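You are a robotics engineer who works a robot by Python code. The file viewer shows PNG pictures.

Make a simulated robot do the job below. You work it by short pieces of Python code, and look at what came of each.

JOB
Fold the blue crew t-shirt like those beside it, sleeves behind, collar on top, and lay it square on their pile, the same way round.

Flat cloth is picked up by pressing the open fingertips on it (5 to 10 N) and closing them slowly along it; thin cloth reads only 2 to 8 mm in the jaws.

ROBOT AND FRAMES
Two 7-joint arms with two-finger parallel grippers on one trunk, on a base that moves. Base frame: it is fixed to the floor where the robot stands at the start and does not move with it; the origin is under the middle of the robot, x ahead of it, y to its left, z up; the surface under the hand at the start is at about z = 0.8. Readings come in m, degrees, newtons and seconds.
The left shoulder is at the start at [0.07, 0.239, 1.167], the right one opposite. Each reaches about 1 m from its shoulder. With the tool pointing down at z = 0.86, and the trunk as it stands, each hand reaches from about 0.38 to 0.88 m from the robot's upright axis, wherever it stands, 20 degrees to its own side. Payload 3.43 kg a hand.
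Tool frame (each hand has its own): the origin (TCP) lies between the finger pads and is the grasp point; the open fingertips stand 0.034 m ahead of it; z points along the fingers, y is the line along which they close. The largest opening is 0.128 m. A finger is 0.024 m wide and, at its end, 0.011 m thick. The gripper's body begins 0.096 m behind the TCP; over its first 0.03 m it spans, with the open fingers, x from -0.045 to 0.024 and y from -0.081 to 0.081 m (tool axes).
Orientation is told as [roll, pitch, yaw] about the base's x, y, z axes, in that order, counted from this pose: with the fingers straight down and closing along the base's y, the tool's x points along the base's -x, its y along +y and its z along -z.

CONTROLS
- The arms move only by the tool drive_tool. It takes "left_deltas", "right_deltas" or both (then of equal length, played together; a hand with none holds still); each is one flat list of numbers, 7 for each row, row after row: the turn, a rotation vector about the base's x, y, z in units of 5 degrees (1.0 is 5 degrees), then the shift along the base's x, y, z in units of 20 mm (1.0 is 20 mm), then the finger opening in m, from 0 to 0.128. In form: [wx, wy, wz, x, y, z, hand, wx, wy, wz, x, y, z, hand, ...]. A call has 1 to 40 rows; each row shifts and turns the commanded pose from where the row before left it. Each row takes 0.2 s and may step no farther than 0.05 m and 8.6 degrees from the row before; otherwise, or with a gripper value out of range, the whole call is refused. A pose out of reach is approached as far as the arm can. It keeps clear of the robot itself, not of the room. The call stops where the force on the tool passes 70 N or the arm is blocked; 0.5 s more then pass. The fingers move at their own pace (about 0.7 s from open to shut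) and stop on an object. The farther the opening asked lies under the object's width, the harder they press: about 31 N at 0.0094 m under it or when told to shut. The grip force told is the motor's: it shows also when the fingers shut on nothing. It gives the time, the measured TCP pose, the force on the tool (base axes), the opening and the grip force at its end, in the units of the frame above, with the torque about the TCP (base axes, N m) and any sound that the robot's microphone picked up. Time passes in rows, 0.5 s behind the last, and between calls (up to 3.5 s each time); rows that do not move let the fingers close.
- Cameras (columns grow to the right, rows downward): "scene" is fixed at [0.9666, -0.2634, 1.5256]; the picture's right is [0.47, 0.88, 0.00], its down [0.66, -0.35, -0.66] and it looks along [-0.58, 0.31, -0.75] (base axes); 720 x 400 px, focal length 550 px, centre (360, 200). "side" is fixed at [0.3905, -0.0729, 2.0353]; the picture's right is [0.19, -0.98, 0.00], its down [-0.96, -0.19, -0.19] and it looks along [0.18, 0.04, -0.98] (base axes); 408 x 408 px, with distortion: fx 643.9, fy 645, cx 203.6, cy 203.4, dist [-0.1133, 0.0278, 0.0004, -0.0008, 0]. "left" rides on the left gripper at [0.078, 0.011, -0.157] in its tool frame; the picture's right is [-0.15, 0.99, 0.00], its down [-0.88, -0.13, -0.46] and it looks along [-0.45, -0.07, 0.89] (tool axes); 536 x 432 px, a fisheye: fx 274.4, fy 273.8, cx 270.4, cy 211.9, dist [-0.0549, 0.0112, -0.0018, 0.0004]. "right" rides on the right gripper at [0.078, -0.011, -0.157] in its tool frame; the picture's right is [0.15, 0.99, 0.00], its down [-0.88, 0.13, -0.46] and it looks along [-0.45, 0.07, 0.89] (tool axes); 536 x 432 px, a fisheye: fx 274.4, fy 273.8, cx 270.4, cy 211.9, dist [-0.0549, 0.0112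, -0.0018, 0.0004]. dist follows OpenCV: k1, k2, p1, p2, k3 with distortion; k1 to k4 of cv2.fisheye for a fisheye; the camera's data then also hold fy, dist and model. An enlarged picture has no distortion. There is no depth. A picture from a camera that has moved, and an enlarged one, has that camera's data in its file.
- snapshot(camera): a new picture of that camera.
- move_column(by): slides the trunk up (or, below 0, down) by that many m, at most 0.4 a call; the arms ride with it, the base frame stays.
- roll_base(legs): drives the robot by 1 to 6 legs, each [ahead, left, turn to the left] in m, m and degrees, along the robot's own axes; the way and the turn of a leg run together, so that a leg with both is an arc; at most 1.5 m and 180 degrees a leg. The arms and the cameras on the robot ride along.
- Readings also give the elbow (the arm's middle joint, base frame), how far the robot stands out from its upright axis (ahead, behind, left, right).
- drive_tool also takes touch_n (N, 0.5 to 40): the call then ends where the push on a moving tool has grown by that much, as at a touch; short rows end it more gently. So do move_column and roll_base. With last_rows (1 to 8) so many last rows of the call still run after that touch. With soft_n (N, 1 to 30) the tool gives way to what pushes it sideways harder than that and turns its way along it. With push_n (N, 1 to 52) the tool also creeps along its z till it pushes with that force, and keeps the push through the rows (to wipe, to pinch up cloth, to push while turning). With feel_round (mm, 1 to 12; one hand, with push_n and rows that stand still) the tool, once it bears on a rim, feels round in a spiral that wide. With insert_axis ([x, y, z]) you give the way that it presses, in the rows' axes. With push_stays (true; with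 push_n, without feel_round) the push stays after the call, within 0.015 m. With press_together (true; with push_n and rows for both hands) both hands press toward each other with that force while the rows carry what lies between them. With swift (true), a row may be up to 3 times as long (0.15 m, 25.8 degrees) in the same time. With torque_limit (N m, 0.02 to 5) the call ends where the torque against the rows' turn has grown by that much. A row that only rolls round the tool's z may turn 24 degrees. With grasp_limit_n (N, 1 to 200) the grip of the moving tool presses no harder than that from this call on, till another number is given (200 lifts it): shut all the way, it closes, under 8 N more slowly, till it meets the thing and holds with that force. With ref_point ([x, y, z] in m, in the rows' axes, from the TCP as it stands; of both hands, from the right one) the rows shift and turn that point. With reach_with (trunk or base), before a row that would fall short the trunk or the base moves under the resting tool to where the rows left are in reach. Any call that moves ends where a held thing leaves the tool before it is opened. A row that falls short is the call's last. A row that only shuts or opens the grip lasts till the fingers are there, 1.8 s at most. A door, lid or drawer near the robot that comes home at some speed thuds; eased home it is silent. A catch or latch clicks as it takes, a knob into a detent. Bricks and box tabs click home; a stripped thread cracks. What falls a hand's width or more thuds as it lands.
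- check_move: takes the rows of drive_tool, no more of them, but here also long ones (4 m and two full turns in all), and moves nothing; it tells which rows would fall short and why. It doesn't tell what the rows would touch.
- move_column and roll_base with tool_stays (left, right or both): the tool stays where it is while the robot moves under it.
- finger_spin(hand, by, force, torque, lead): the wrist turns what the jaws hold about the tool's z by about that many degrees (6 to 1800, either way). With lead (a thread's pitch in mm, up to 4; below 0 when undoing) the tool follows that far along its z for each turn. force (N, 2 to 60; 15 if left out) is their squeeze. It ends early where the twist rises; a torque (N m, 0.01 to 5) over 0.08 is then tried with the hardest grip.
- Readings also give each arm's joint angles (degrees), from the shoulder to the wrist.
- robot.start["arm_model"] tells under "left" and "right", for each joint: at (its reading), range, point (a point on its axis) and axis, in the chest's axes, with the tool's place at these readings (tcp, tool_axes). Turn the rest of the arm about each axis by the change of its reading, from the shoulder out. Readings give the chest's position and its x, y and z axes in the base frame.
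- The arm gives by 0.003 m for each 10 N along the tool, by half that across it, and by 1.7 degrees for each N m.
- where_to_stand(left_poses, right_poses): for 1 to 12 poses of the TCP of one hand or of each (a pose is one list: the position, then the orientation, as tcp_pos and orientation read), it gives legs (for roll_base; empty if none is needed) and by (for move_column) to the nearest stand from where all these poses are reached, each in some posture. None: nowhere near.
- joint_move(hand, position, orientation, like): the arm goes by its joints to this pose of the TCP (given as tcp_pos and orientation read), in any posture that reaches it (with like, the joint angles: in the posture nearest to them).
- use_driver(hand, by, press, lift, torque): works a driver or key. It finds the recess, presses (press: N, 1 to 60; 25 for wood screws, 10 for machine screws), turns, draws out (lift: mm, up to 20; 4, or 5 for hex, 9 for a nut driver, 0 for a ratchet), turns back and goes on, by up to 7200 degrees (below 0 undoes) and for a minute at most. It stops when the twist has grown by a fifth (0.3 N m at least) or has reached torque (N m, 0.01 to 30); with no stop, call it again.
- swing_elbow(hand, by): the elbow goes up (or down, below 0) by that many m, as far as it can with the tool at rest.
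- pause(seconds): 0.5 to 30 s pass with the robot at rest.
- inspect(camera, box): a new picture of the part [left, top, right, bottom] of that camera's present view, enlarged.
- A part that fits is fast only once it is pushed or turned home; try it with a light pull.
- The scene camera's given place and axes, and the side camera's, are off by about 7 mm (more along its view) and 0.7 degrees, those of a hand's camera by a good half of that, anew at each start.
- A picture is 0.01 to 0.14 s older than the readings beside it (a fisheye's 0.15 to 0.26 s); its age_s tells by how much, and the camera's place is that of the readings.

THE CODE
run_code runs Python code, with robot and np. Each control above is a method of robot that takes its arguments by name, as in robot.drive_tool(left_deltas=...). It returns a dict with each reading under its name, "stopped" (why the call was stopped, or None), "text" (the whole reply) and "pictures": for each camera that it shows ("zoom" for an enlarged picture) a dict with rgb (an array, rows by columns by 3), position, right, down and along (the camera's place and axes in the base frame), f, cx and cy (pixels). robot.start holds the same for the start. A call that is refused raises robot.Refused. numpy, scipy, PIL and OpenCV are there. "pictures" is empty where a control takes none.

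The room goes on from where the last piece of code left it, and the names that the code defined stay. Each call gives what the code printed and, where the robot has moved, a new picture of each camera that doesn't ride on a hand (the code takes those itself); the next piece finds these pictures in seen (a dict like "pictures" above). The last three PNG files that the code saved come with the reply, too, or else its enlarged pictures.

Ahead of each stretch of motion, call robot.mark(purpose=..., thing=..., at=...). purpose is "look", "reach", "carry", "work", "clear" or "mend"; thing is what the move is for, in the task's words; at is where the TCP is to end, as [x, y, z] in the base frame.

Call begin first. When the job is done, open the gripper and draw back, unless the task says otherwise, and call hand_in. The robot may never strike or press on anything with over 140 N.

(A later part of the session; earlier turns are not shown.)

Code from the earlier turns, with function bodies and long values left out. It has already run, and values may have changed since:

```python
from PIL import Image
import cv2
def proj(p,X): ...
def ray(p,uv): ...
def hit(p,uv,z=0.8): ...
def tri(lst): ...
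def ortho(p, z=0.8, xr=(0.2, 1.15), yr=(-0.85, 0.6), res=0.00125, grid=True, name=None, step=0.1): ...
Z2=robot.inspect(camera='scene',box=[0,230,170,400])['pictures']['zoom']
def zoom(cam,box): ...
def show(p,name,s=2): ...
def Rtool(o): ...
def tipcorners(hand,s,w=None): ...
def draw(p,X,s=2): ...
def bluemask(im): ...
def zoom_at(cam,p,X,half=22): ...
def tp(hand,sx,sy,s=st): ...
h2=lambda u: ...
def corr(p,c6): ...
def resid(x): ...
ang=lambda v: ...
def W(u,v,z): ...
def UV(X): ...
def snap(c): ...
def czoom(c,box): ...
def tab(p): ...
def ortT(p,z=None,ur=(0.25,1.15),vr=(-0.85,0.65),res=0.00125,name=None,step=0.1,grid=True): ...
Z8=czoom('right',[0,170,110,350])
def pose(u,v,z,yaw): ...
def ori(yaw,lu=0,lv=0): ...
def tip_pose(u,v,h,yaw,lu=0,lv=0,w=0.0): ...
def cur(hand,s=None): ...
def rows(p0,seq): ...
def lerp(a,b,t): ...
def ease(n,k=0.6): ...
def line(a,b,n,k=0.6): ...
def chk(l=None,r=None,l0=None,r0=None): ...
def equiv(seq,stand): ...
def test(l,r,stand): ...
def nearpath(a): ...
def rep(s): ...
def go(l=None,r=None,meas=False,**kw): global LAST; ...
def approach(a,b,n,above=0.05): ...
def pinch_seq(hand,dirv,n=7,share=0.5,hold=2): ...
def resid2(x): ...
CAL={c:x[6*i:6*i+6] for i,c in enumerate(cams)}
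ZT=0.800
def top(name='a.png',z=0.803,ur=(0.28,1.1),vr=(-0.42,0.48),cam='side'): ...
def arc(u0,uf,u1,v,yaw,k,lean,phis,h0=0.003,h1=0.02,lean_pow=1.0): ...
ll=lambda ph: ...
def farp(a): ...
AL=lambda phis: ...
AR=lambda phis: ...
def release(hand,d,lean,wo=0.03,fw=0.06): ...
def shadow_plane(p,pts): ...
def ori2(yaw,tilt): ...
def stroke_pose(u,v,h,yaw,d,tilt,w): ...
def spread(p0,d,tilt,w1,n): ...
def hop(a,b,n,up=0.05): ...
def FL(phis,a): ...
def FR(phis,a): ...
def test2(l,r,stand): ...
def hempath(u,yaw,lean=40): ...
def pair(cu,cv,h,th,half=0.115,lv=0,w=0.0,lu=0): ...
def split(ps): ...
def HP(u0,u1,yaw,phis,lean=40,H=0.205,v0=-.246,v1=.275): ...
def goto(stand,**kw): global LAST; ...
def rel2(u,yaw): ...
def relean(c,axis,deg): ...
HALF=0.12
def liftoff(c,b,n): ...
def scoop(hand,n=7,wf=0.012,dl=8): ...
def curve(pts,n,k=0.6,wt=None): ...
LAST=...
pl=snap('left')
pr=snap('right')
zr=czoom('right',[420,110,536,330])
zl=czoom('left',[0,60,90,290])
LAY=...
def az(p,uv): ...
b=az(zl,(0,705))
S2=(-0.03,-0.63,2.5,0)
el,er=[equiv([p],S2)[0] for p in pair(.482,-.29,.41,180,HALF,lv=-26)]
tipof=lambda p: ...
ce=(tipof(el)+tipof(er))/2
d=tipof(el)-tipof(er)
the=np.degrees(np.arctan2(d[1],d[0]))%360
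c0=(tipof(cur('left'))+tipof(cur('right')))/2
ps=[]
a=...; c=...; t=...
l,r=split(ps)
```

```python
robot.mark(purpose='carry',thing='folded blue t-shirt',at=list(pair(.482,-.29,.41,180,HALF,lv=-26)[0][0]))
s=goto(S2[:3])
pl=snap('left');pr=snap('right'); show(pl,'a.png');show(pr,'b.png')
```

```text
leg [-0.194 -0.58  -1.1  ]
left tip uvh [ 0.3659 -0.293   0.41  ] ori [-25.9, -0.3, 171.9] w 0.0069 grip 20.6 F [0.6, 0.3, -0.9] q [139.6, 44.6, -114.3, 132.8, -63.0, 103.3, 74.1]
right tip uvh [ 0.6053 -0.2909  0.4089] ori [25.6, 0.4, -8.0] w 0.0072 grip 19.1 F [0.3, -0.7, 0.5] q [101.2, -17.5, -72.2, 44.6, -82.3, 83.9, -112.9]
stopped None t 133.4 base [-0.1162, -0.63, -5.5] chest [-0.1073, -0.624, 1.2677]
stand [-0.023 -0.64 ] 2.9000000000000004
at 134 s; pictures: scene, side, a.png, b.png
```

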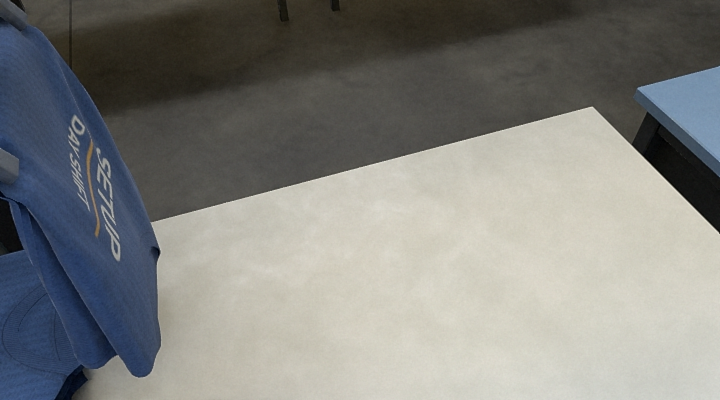

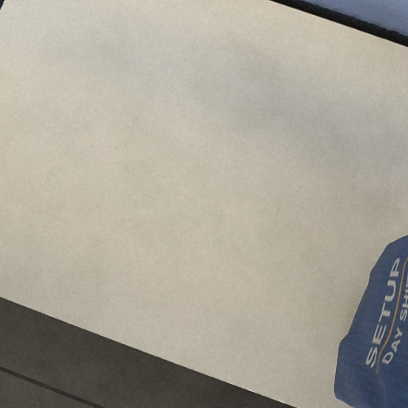

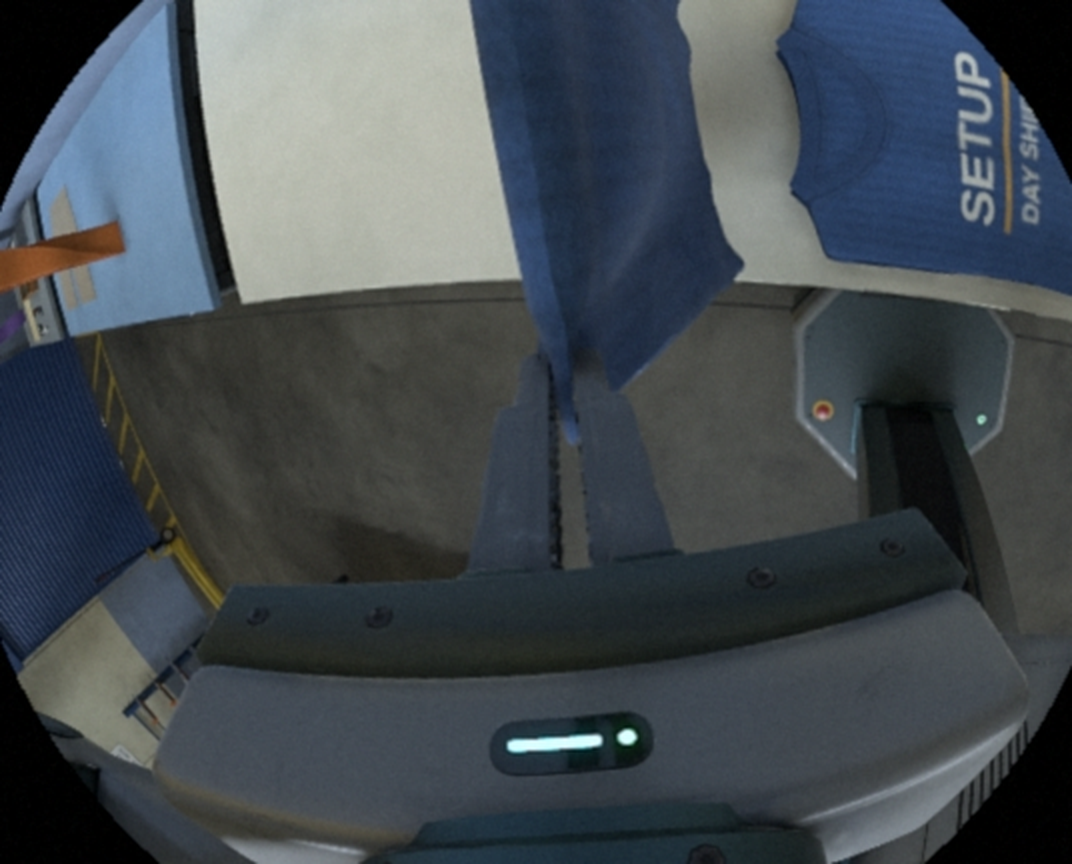

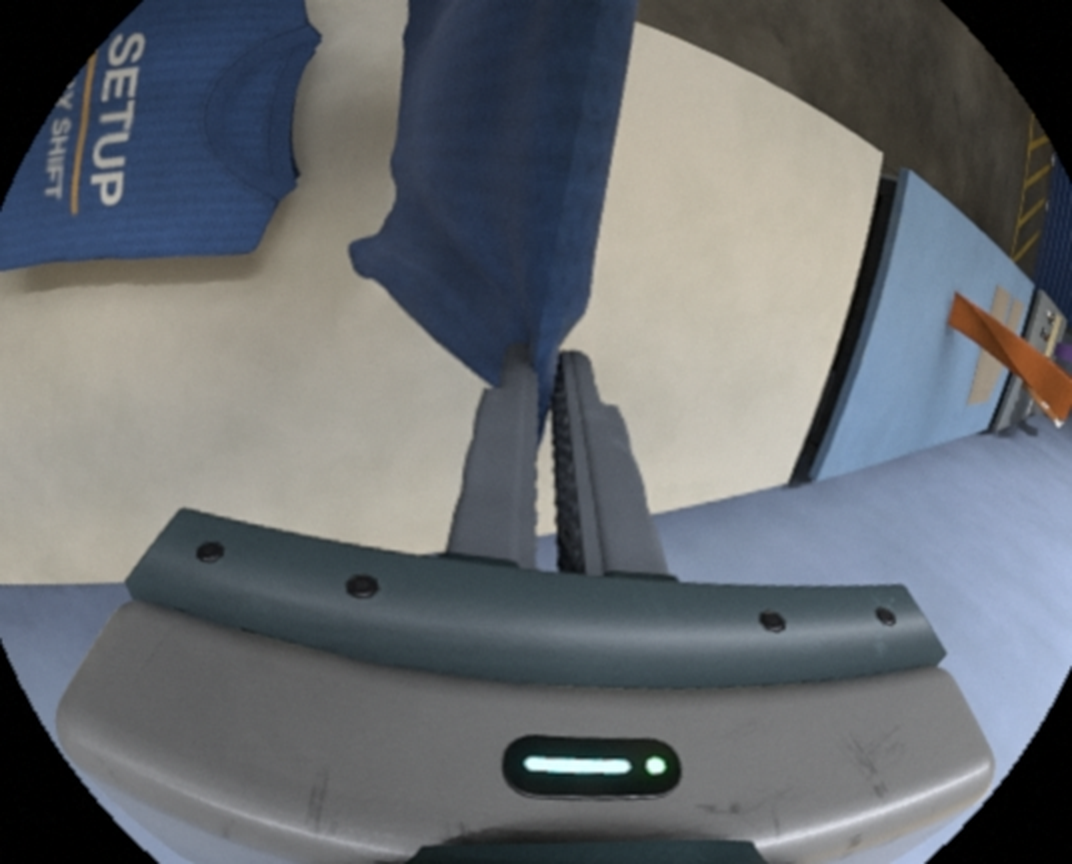

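```python
zl=czoom('left',[370,0,536,170]); zr=czoom('right',[0,0,180,160])
kw=dict(ur=(0.3,0.68),vr=(-0.8,-0.3),res=0.0006,step=0.05)
Image.fromarray(np.hstack([ortT(zl,z=0.84,**kw),ortT(zr,z=0.84,**kw)])).save('a.png')
# height by matching the print between the two views
for nm,ur,vr in [('print',(0.38,0.58),(-0.66,-0.55)),('neck',(0.40,0.57),(-0.49,-0.40))]:
    best=[]
    for z in np.arange(0.82,0.865,0.002):
        a=ortT(zl,z=z,ur=ur,vr=vr,res=0.001,grid=False).astype(float).mean(-1); b=ortT(zr,z=z,ur=ur,vr=vr,res=0.001,grid=False).astype(float).mean(-1)
        a=a-cv2.GaussianBlur(a,(0,0),6); b=b-cv2.GaussianBlur(b,(0,0),6)
        m=cv2.matchTemplate(a.astype(np.float32),b[:,8:-8].astype(np.float32),cv2.TM_CCOEFF_NORMED)
        best.append((m.max().round(3),round(z,3),int(m.argmax())-8))
    print(nm,sorted(best)[-3:])
show(czoom('scene',[0,180,200,400]),'b.png')
```

```text
print [(np.float32(0.961), np.float64(0.848), 1), (np.float32(0.964), np.float64(0.852), 1), (np.float32(0.97), np.float64(0.85), 1)]
neck [(np.float32(0.725), np.float64(0.856), 0), (np.float32(0.745), np.float64(0.852), 0), (np.float32(0.749), np.float64(0.854), 0)]
at 136 s; pictures: a.png, b.png
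```

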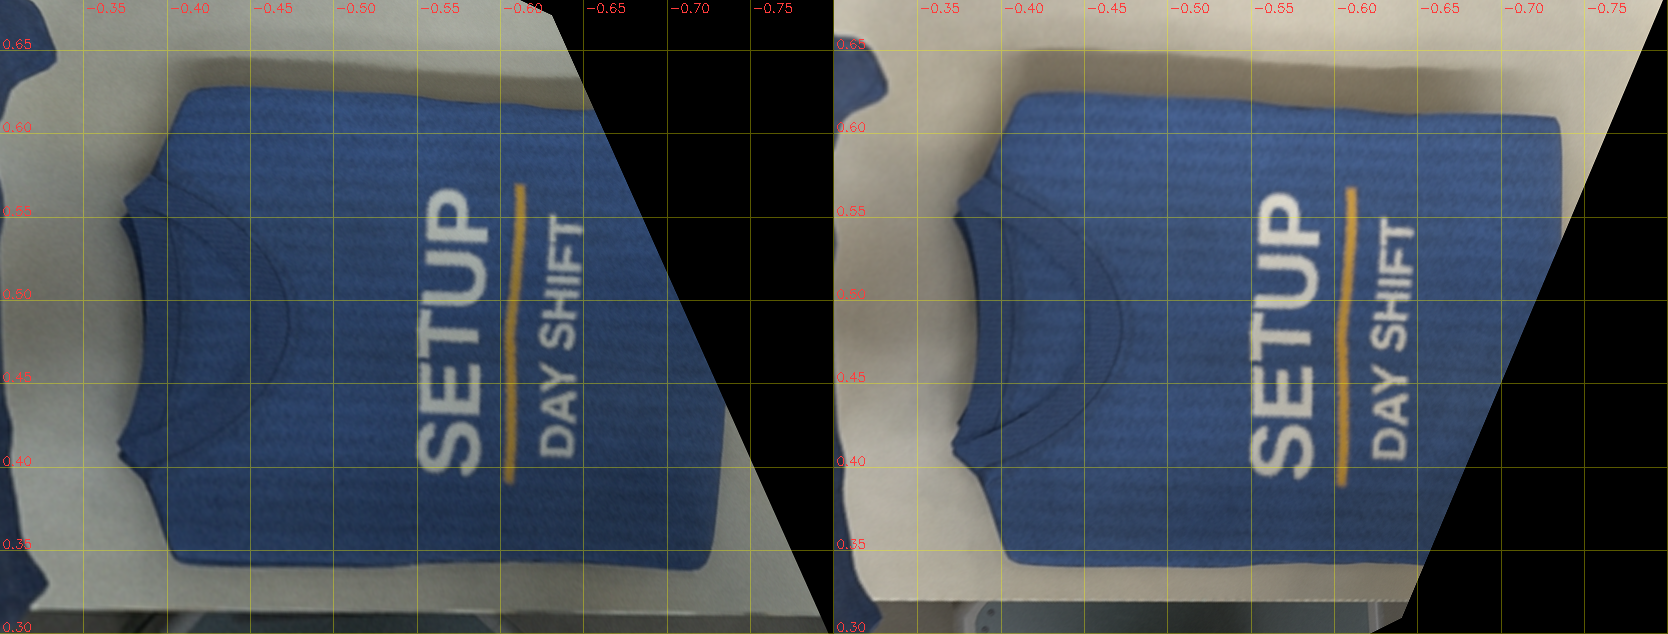

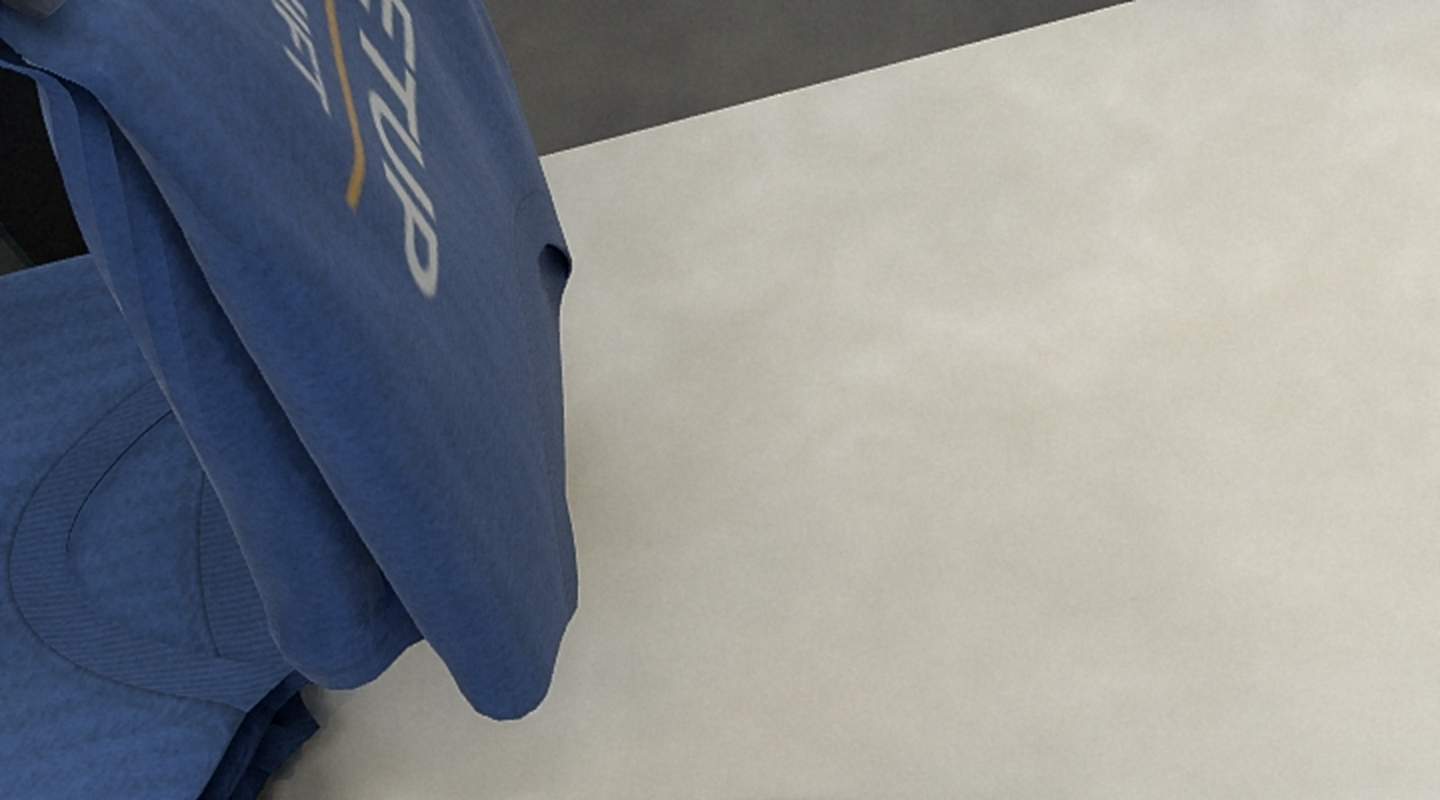

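```python
P1=[(.485,-.292,.409,-26),(.484,-.298,.35,-26),(.483,-.338,.305,-26),(.482,-.39,.296,-26),(.481,-.44,.286,-26)]
P2=[(.481,-.44,.286,-26),(.48,-.52,.225,-28),(.479,-.59,.157,-31),(.478,-.64,.108,-34),(.478,-.662,.088,-36)]
mk=lambda c:[pair(u,v,h,179.6,HALF,lv=le) for u,v,h,le in c]
l,r=split(mk(curve(P1,13,wt=[1,1,1,0])))
l2,r2=split(mk(curve(P2,8,wt=[1,1,1,0])+0)+[pair(.477,-.697,.068,179.6,HALF,lv=-40),pair(.477,-.76,.07,179.6,HALF,lv=-32,w=.03)])
t=chk(l+l2,r+r2)
if 'short' not in chk(l,r):
    robot.mark(purpose='carry',thing='folded blue t-shirt',at=list(pair(.477,-.697,.068,179.6,HALF,lv=-38)[0][0]))
    s=go(l,r,meas=True)
    show(snap('left'),'a.png');show(snap('right'),'b.png'); show(czoom('scene',[0,200,220,400]),'c.png')
```

```text
left hand would fall short: row 23 (row 23: the arm would meet the robot's body; short by 0.028 m and 4.0 degrees; the last pose is in reach with the trunk moved by -0.1 m; with reach_with the robot looks for a place from which the rows are in reach)
every row is in reach
left tip uvh [ 0.3603 -0.4408  0.2871] ori [-26.0, -0.3, 171.3] w 0.0069 grip 20.7 F [1.5, 0.7, -0.6] q [122.9, 19.9, -112.8, 134.7, -68.4, 87.7, 99.6]
right tip uvh [ 0.5999 -0.4429  0.2869] ori [26.2, 0.2, -8.8] w 0.0072 grip 18.9 F [1.0, -0.7, 0.6] q [88.5, 8.0, -77.4, 83.0, -87.7, 76.4, -102.1]
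stopped None t 139.5 base [-0.1162, -0.6301, -5.5] chest [-0.1079, -0.6274, 1.2673]
at 139 s; pictures: scene, side, a.png, b.png, c.png
```

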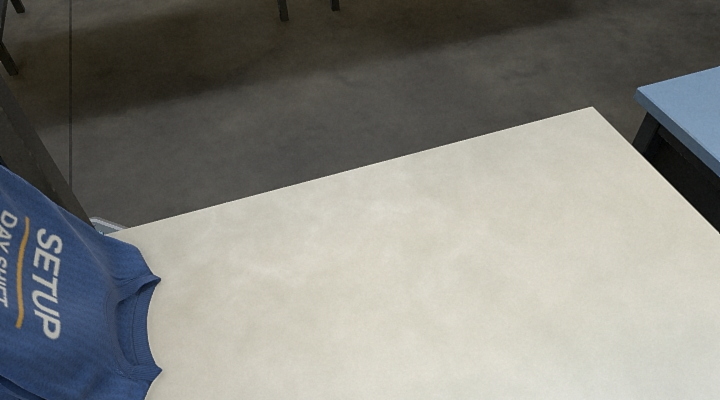

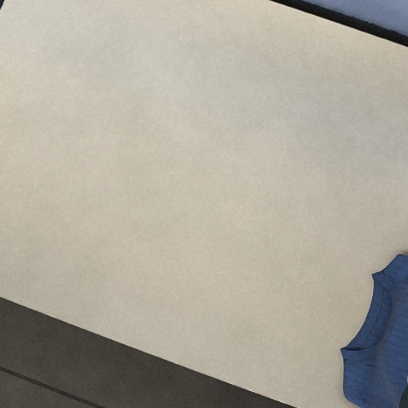

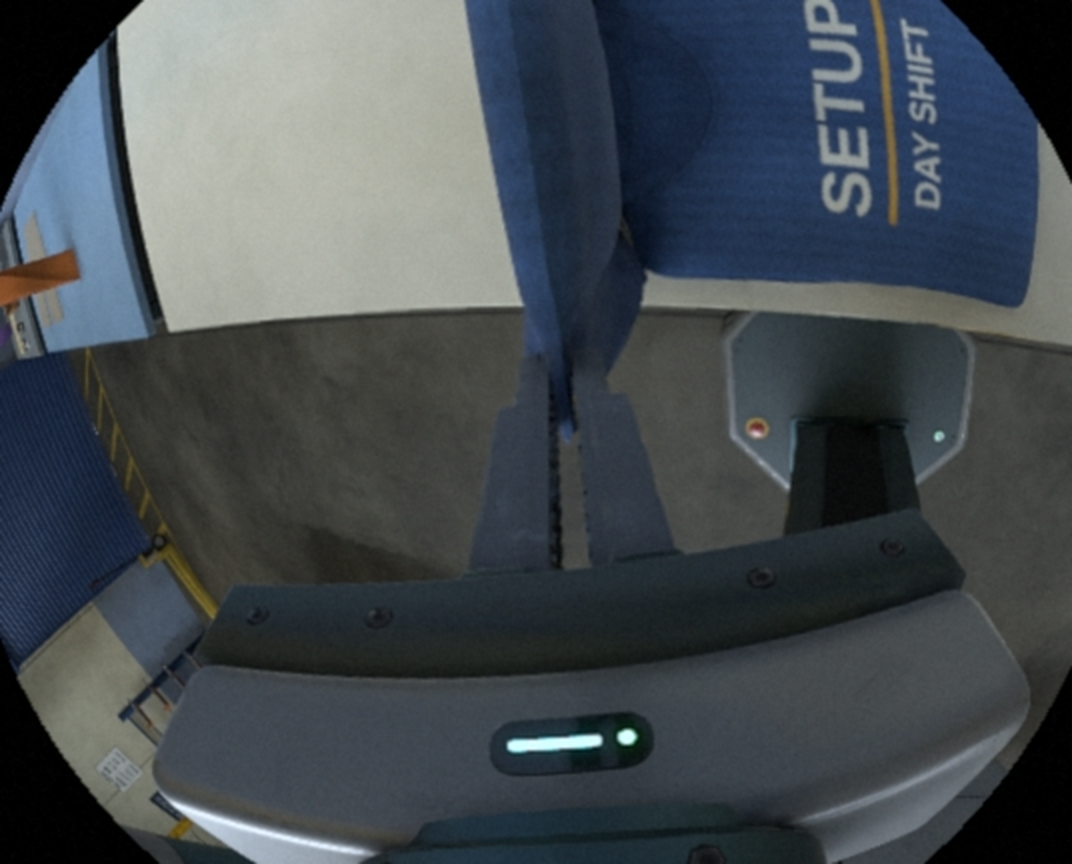

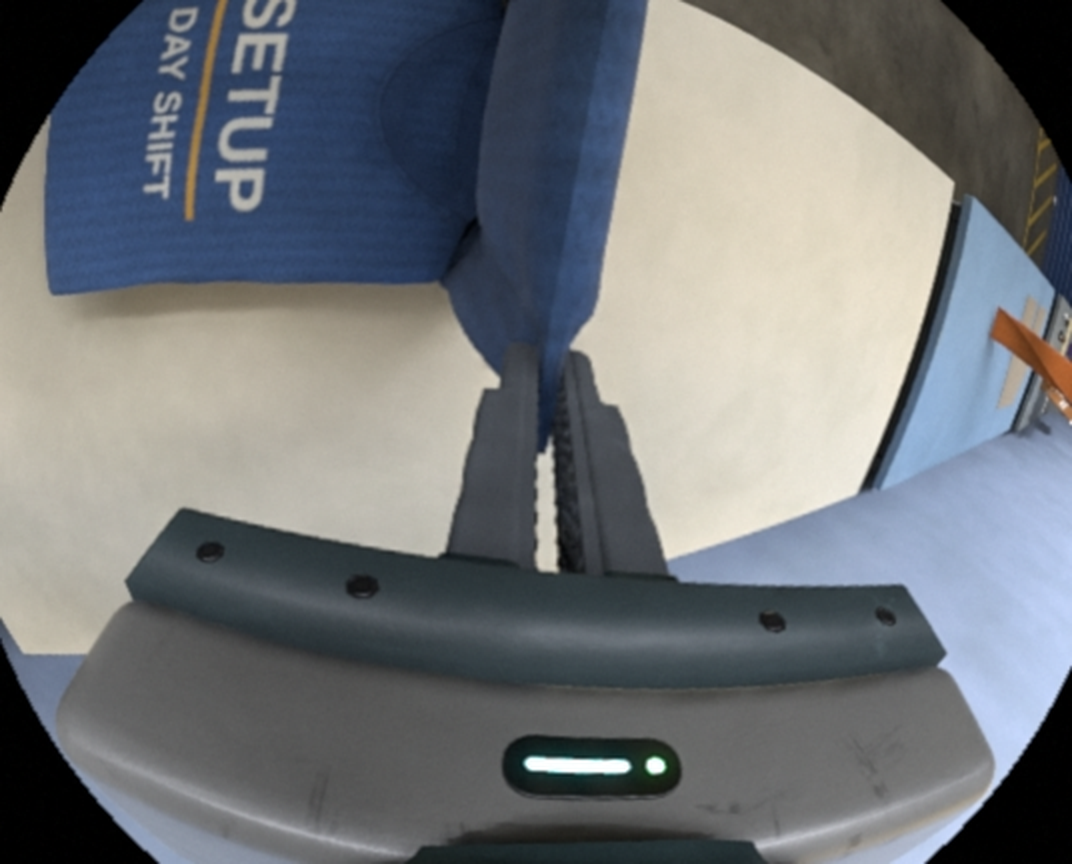

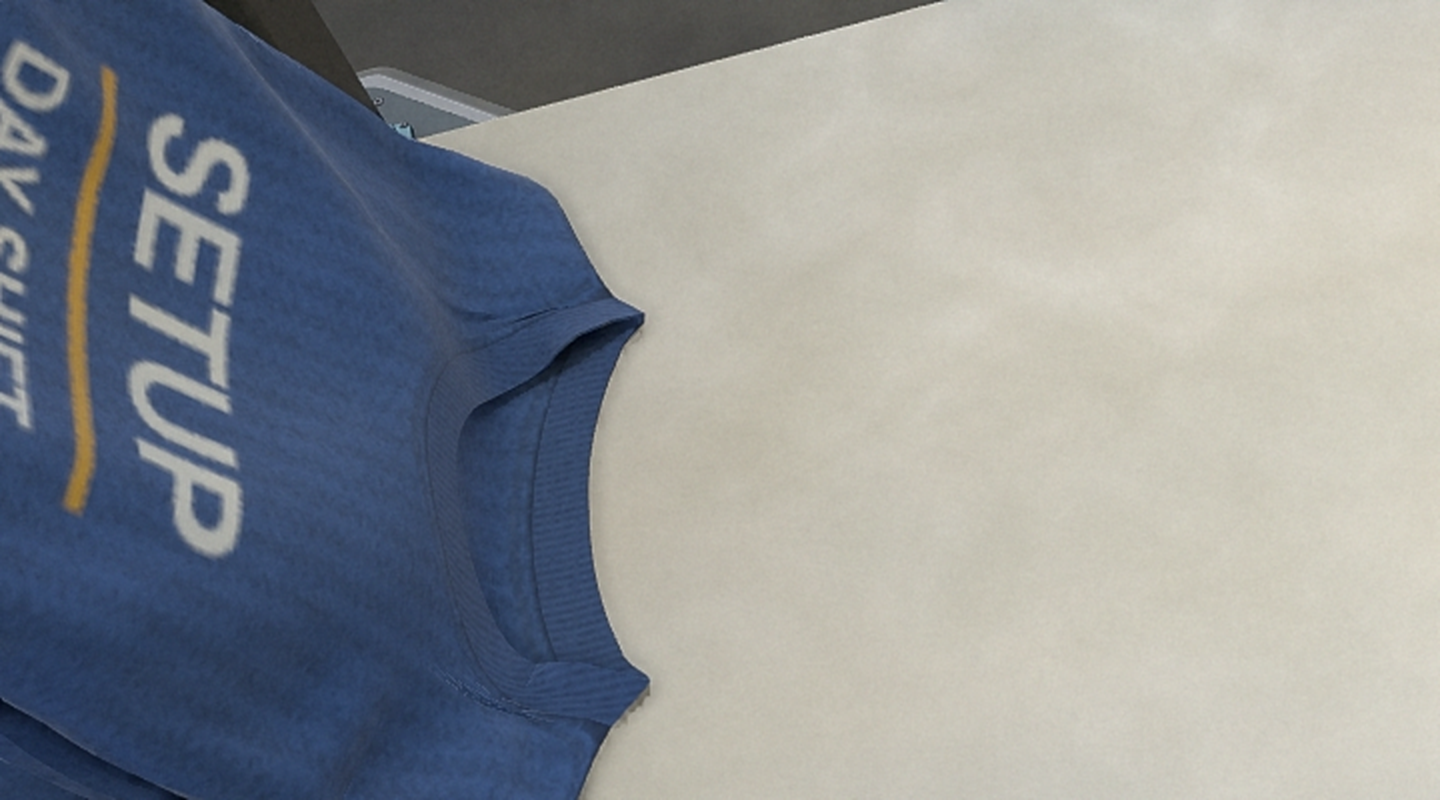

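```python
l,r=split(mk(curve(P2,15,wt=[1,1,1,0])))
if 'short' not in chk(l,r):
    s=go(l,r,meas=True); print(UV(s['right_elbow']),UV(s['left_elbow']))
    pl=snap('left');pr=snap('right')
    show(pl,'a.png');show(pr,'b.png'); show(czoom('scene',[0,200,220,400]),'c.png')
```

```text
every row is in reach
left tip uvh [ 0.3577 -0.6616  0.0877] ori [-36.0, -0.1, 171.1] w 0.0069 grip 21.4 F [0.8, 1.2, -0.2] q [93.8, -19.0, -118.8, 98.8, -77.4, 93.3, 110.3]
right tip uvh [ 0.5983 -0.6636  0.0883] ori [36.0, 0.1, -8.7] w 0.0072 grip 18.9 F [0.7, -0.5, 1.5] q [64.9, 38.5, -76.9, 97.7, -90.0, 58.8, -125.2]
stopped None t 143.9 base [-0.1162, -0.6301, -5.5] chest [-0.1086, -0.6304, 1.2672]
[ 0.39860871 -1.09754412  1.123     ] [ 0.44067396 -0.54042249  1.278     ]
at 144 s; pictures: scene, side, a.png, b.png, c.png
```

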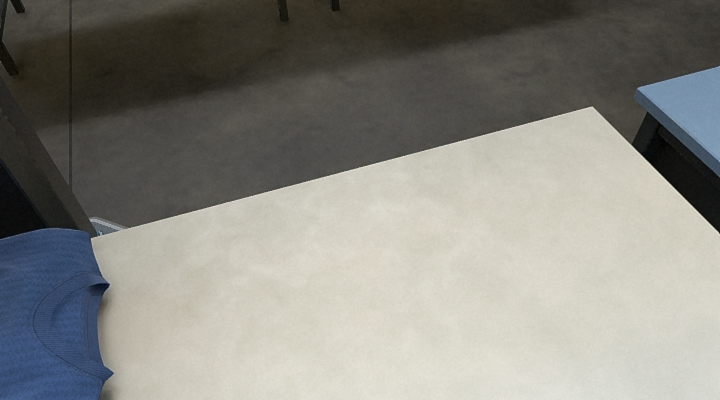

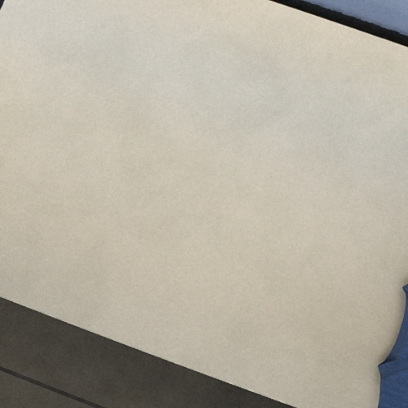

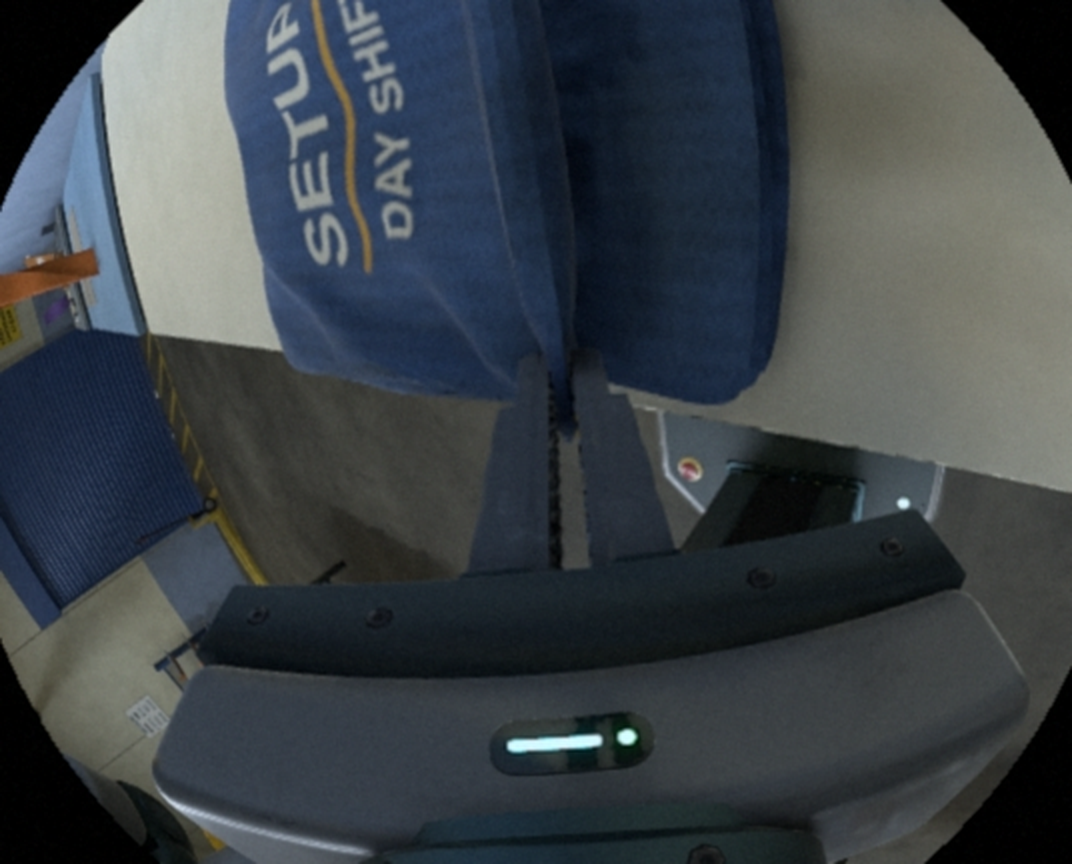

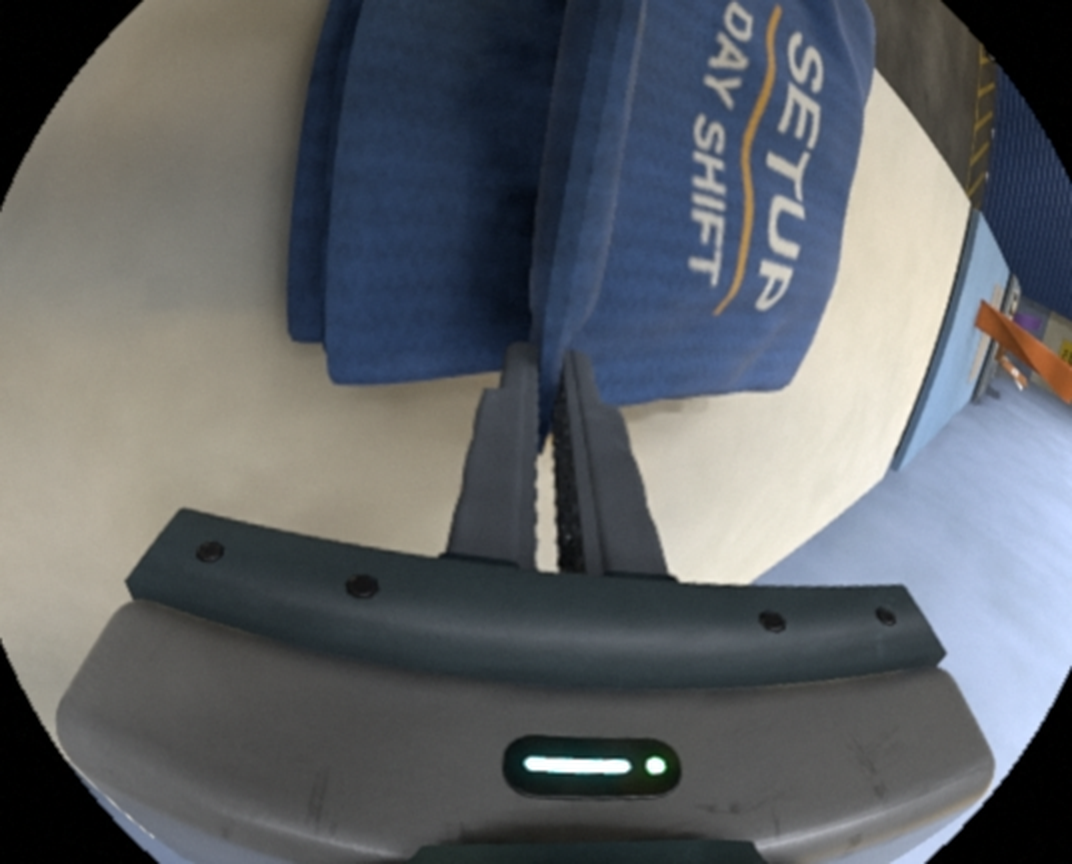

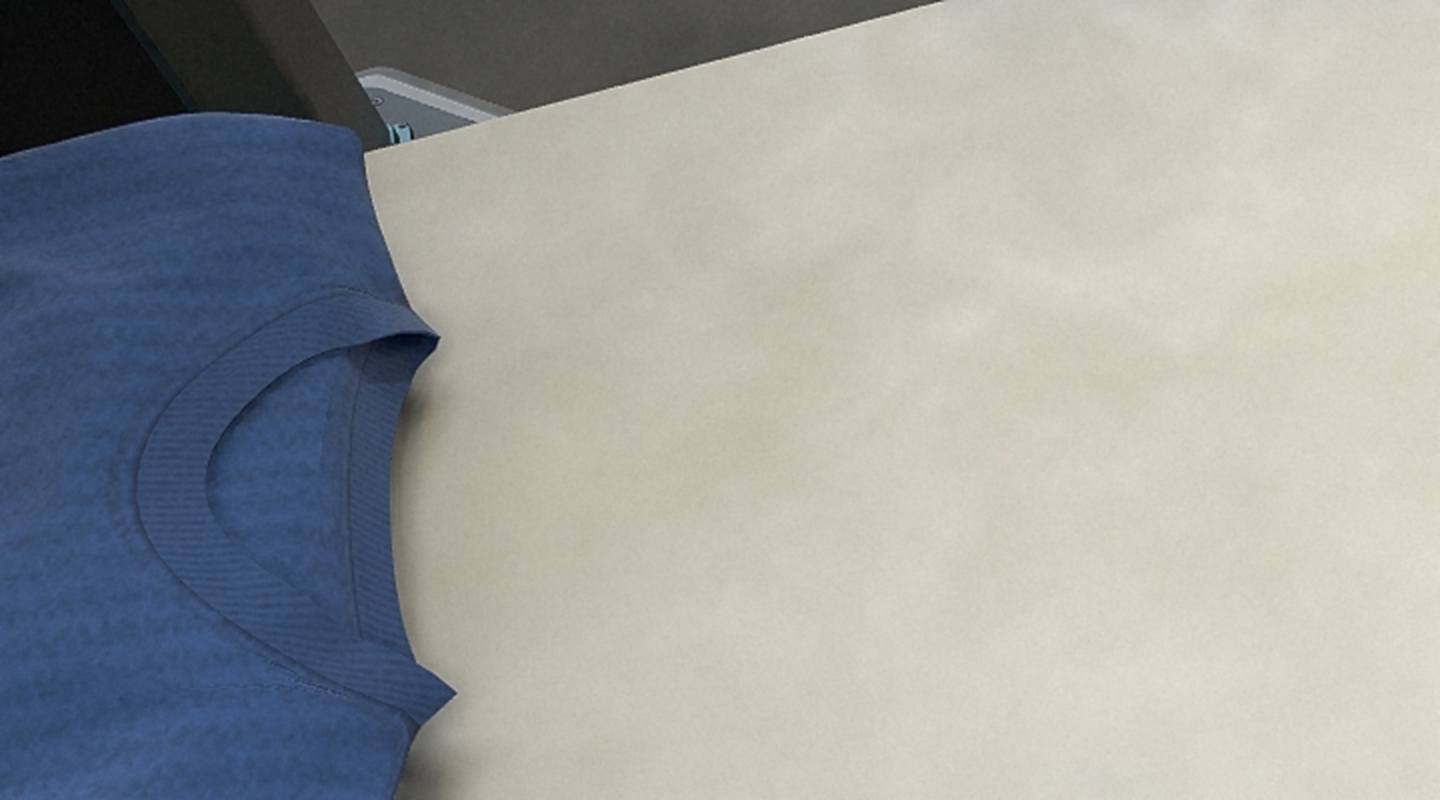

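```python
zc=czoom('scene',[0,200,220,400]); zd=czoom('side',[300,270,408,408]); show(zd,'a.png')
for uv in [(439,339),(456,693),(358,130)]: print([UV(hit(zc,h2(uv),z)).round(3) for z in (0.83,0.84,0.85)])
kw=dict(ur=(0.3,0.68),vr=(-0.8,-0.3),res=0.0006,step=0.05)
Image.fromarray(np.hstack([ortT(pl,z=0.845,**kw),ortT(pr,z=0.845,**kw)])).save('b.png')
S0=corr(Z2,np.zeros(6)); S0=corr(Z2,CAL['scene'])
Image.fromarray(np.hstack([ortT(S0,z=0.84,ur=(0.3,0.6),vr=(-0.52,-0.3),res=0.0005,step=0.02),ortT(zc,z=0.84,ur=(0.3,0.6),vr=(-0.52,-0.3),res=0.0005,step=0.02),ortT(zd,z=0.84,ur=(0.3,0.6),vr=(-0.52,-0.3),res=0.0005,step=0.02)])).save('c.png')
```

```text
[array([ 0.437, -0.334,  0.83 ]), array([ 0.445, -0.331,  0.84 ]), array([ 0.453, -0.328,  0.85 ])]
[array([ 0.584, -0.337,  0.83 ]), array([ 0.59 , -0.334,  0.84 ]), array([ 0.596, -0.331,  0.85 ])]
[array([ 0.322, -0.36 ,  0.83 ]), array([ 0.331, -0.356,  0.84 ]), array([ 0.341, -0.353,  0.85 ])]
at 144 s; pictures: a.png, b.png, c.png
```

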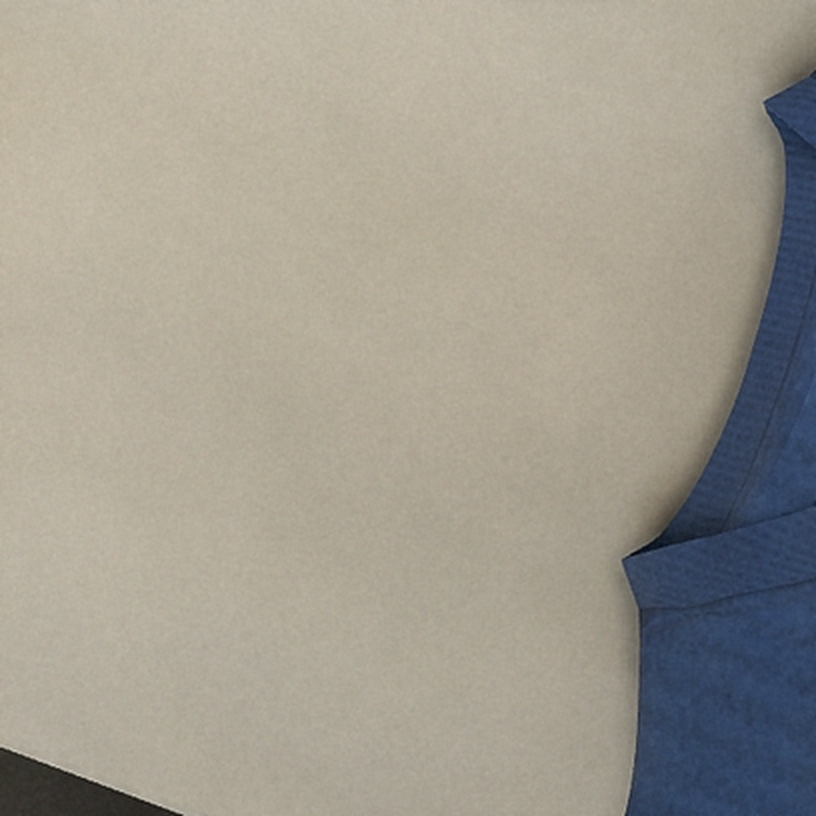

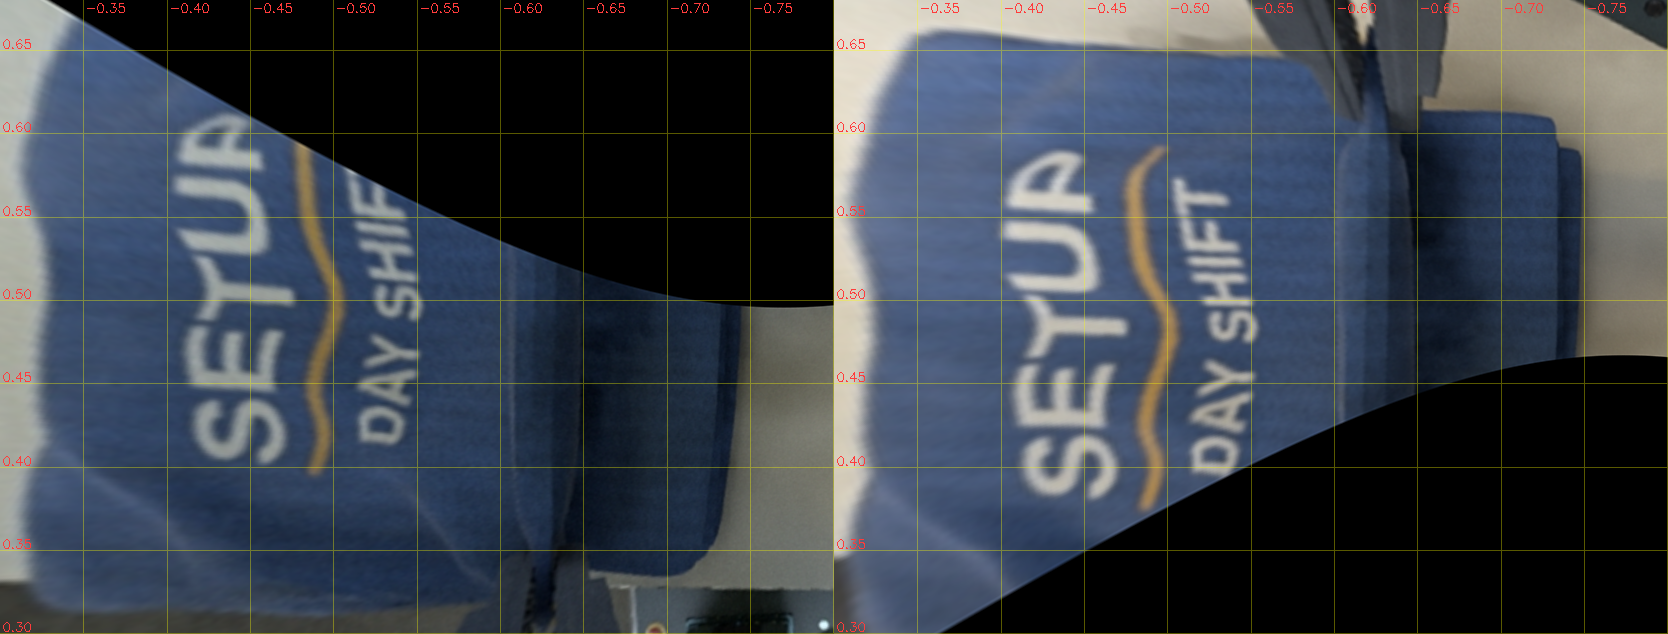

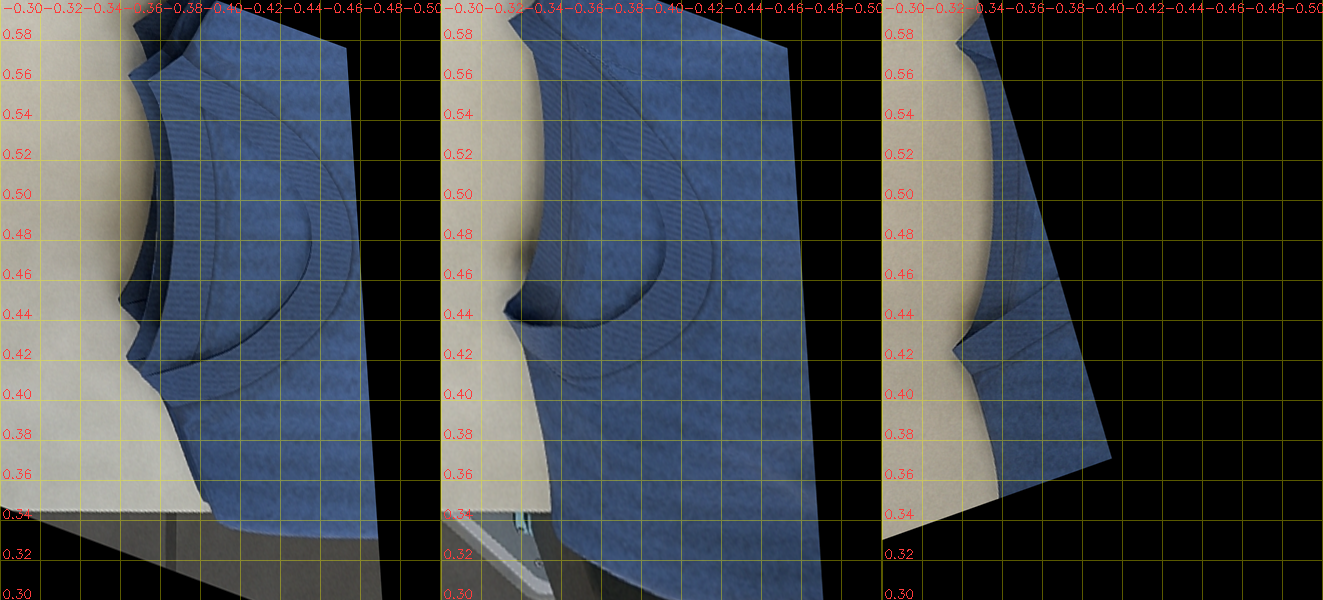

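```python
P3=[(.478,-.6625,.088,-36),(.476,-.685,.074,-38),(.475,-.700,.064,-39)]
l,r=split(mk(curve(P3,6,wt=[1,1,1,0])))
def exitp(le0=-39):
    a=np.radians(-le0); out=[]
    for w in (.018,.034,.034):
        d=(w-.007)/2; out.append((.475,-.70+d*np.cos(a),.064+d*np.sin(a),le0,w))
    out+=[(.475,-.698,.071,-36,.034),(.475,-.712,.070,-32,.034),(.475,-.729,.069,-28,.034),(.475,-.746,.069,-24,.034),(.475,-.761,.072,-20,.036),(.475,-.772,.082,-16,.042),(.475,-.776,.10,-12,.05),(.475,-.772,.125,-8,.06)]
    return split([pair(u,v,h,179.6,HALF,lv=le,w=w) for u,v,h,le,w in out])
le_,re_=exitp()
t=chk(l+le_,r+re_)
if 'short' not in chk(l,r):
    s=go(l,r,meas=True); print(UV(s['right_elbow']))
    pl=snap('left');pr=snap('right'); zc=czoom('scene',[0,200,220,400])
    show(pl,'a.png');show(pr,'b.png'); show(zc,'c.png')
```

```text
every row is in reach
every row is in reach
left tip uvh [ 0.3554 -0.6966  0.0669] ori [-39.9, -0.1, 171.5] w 0.0078 grip 24.2 F [1.8, 6.2, 8.2] q [85.0, -23.6, -117.2, 87.4, -81.1, 102.6, 108.3]
right tip uvh [ 0.5945 -0.698   0.0674] ori [39.6, 0.3, -8.9] w 0.0081 grip 21.4 F [2.3, 1.9, 7.0] q [60.6, 42.9, -75.6, 96.5, -85.3, 55.1, -134.1]
stopped None t 145.8 base [-0.1162, -0.63, -5.4] chest [-0.1097, -0.6294, 1.2693]
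[ 0.37229045 -1.12467987  1.112     ]
at 146 s; pictures: scene, side, a.png, b.png, c.png
```

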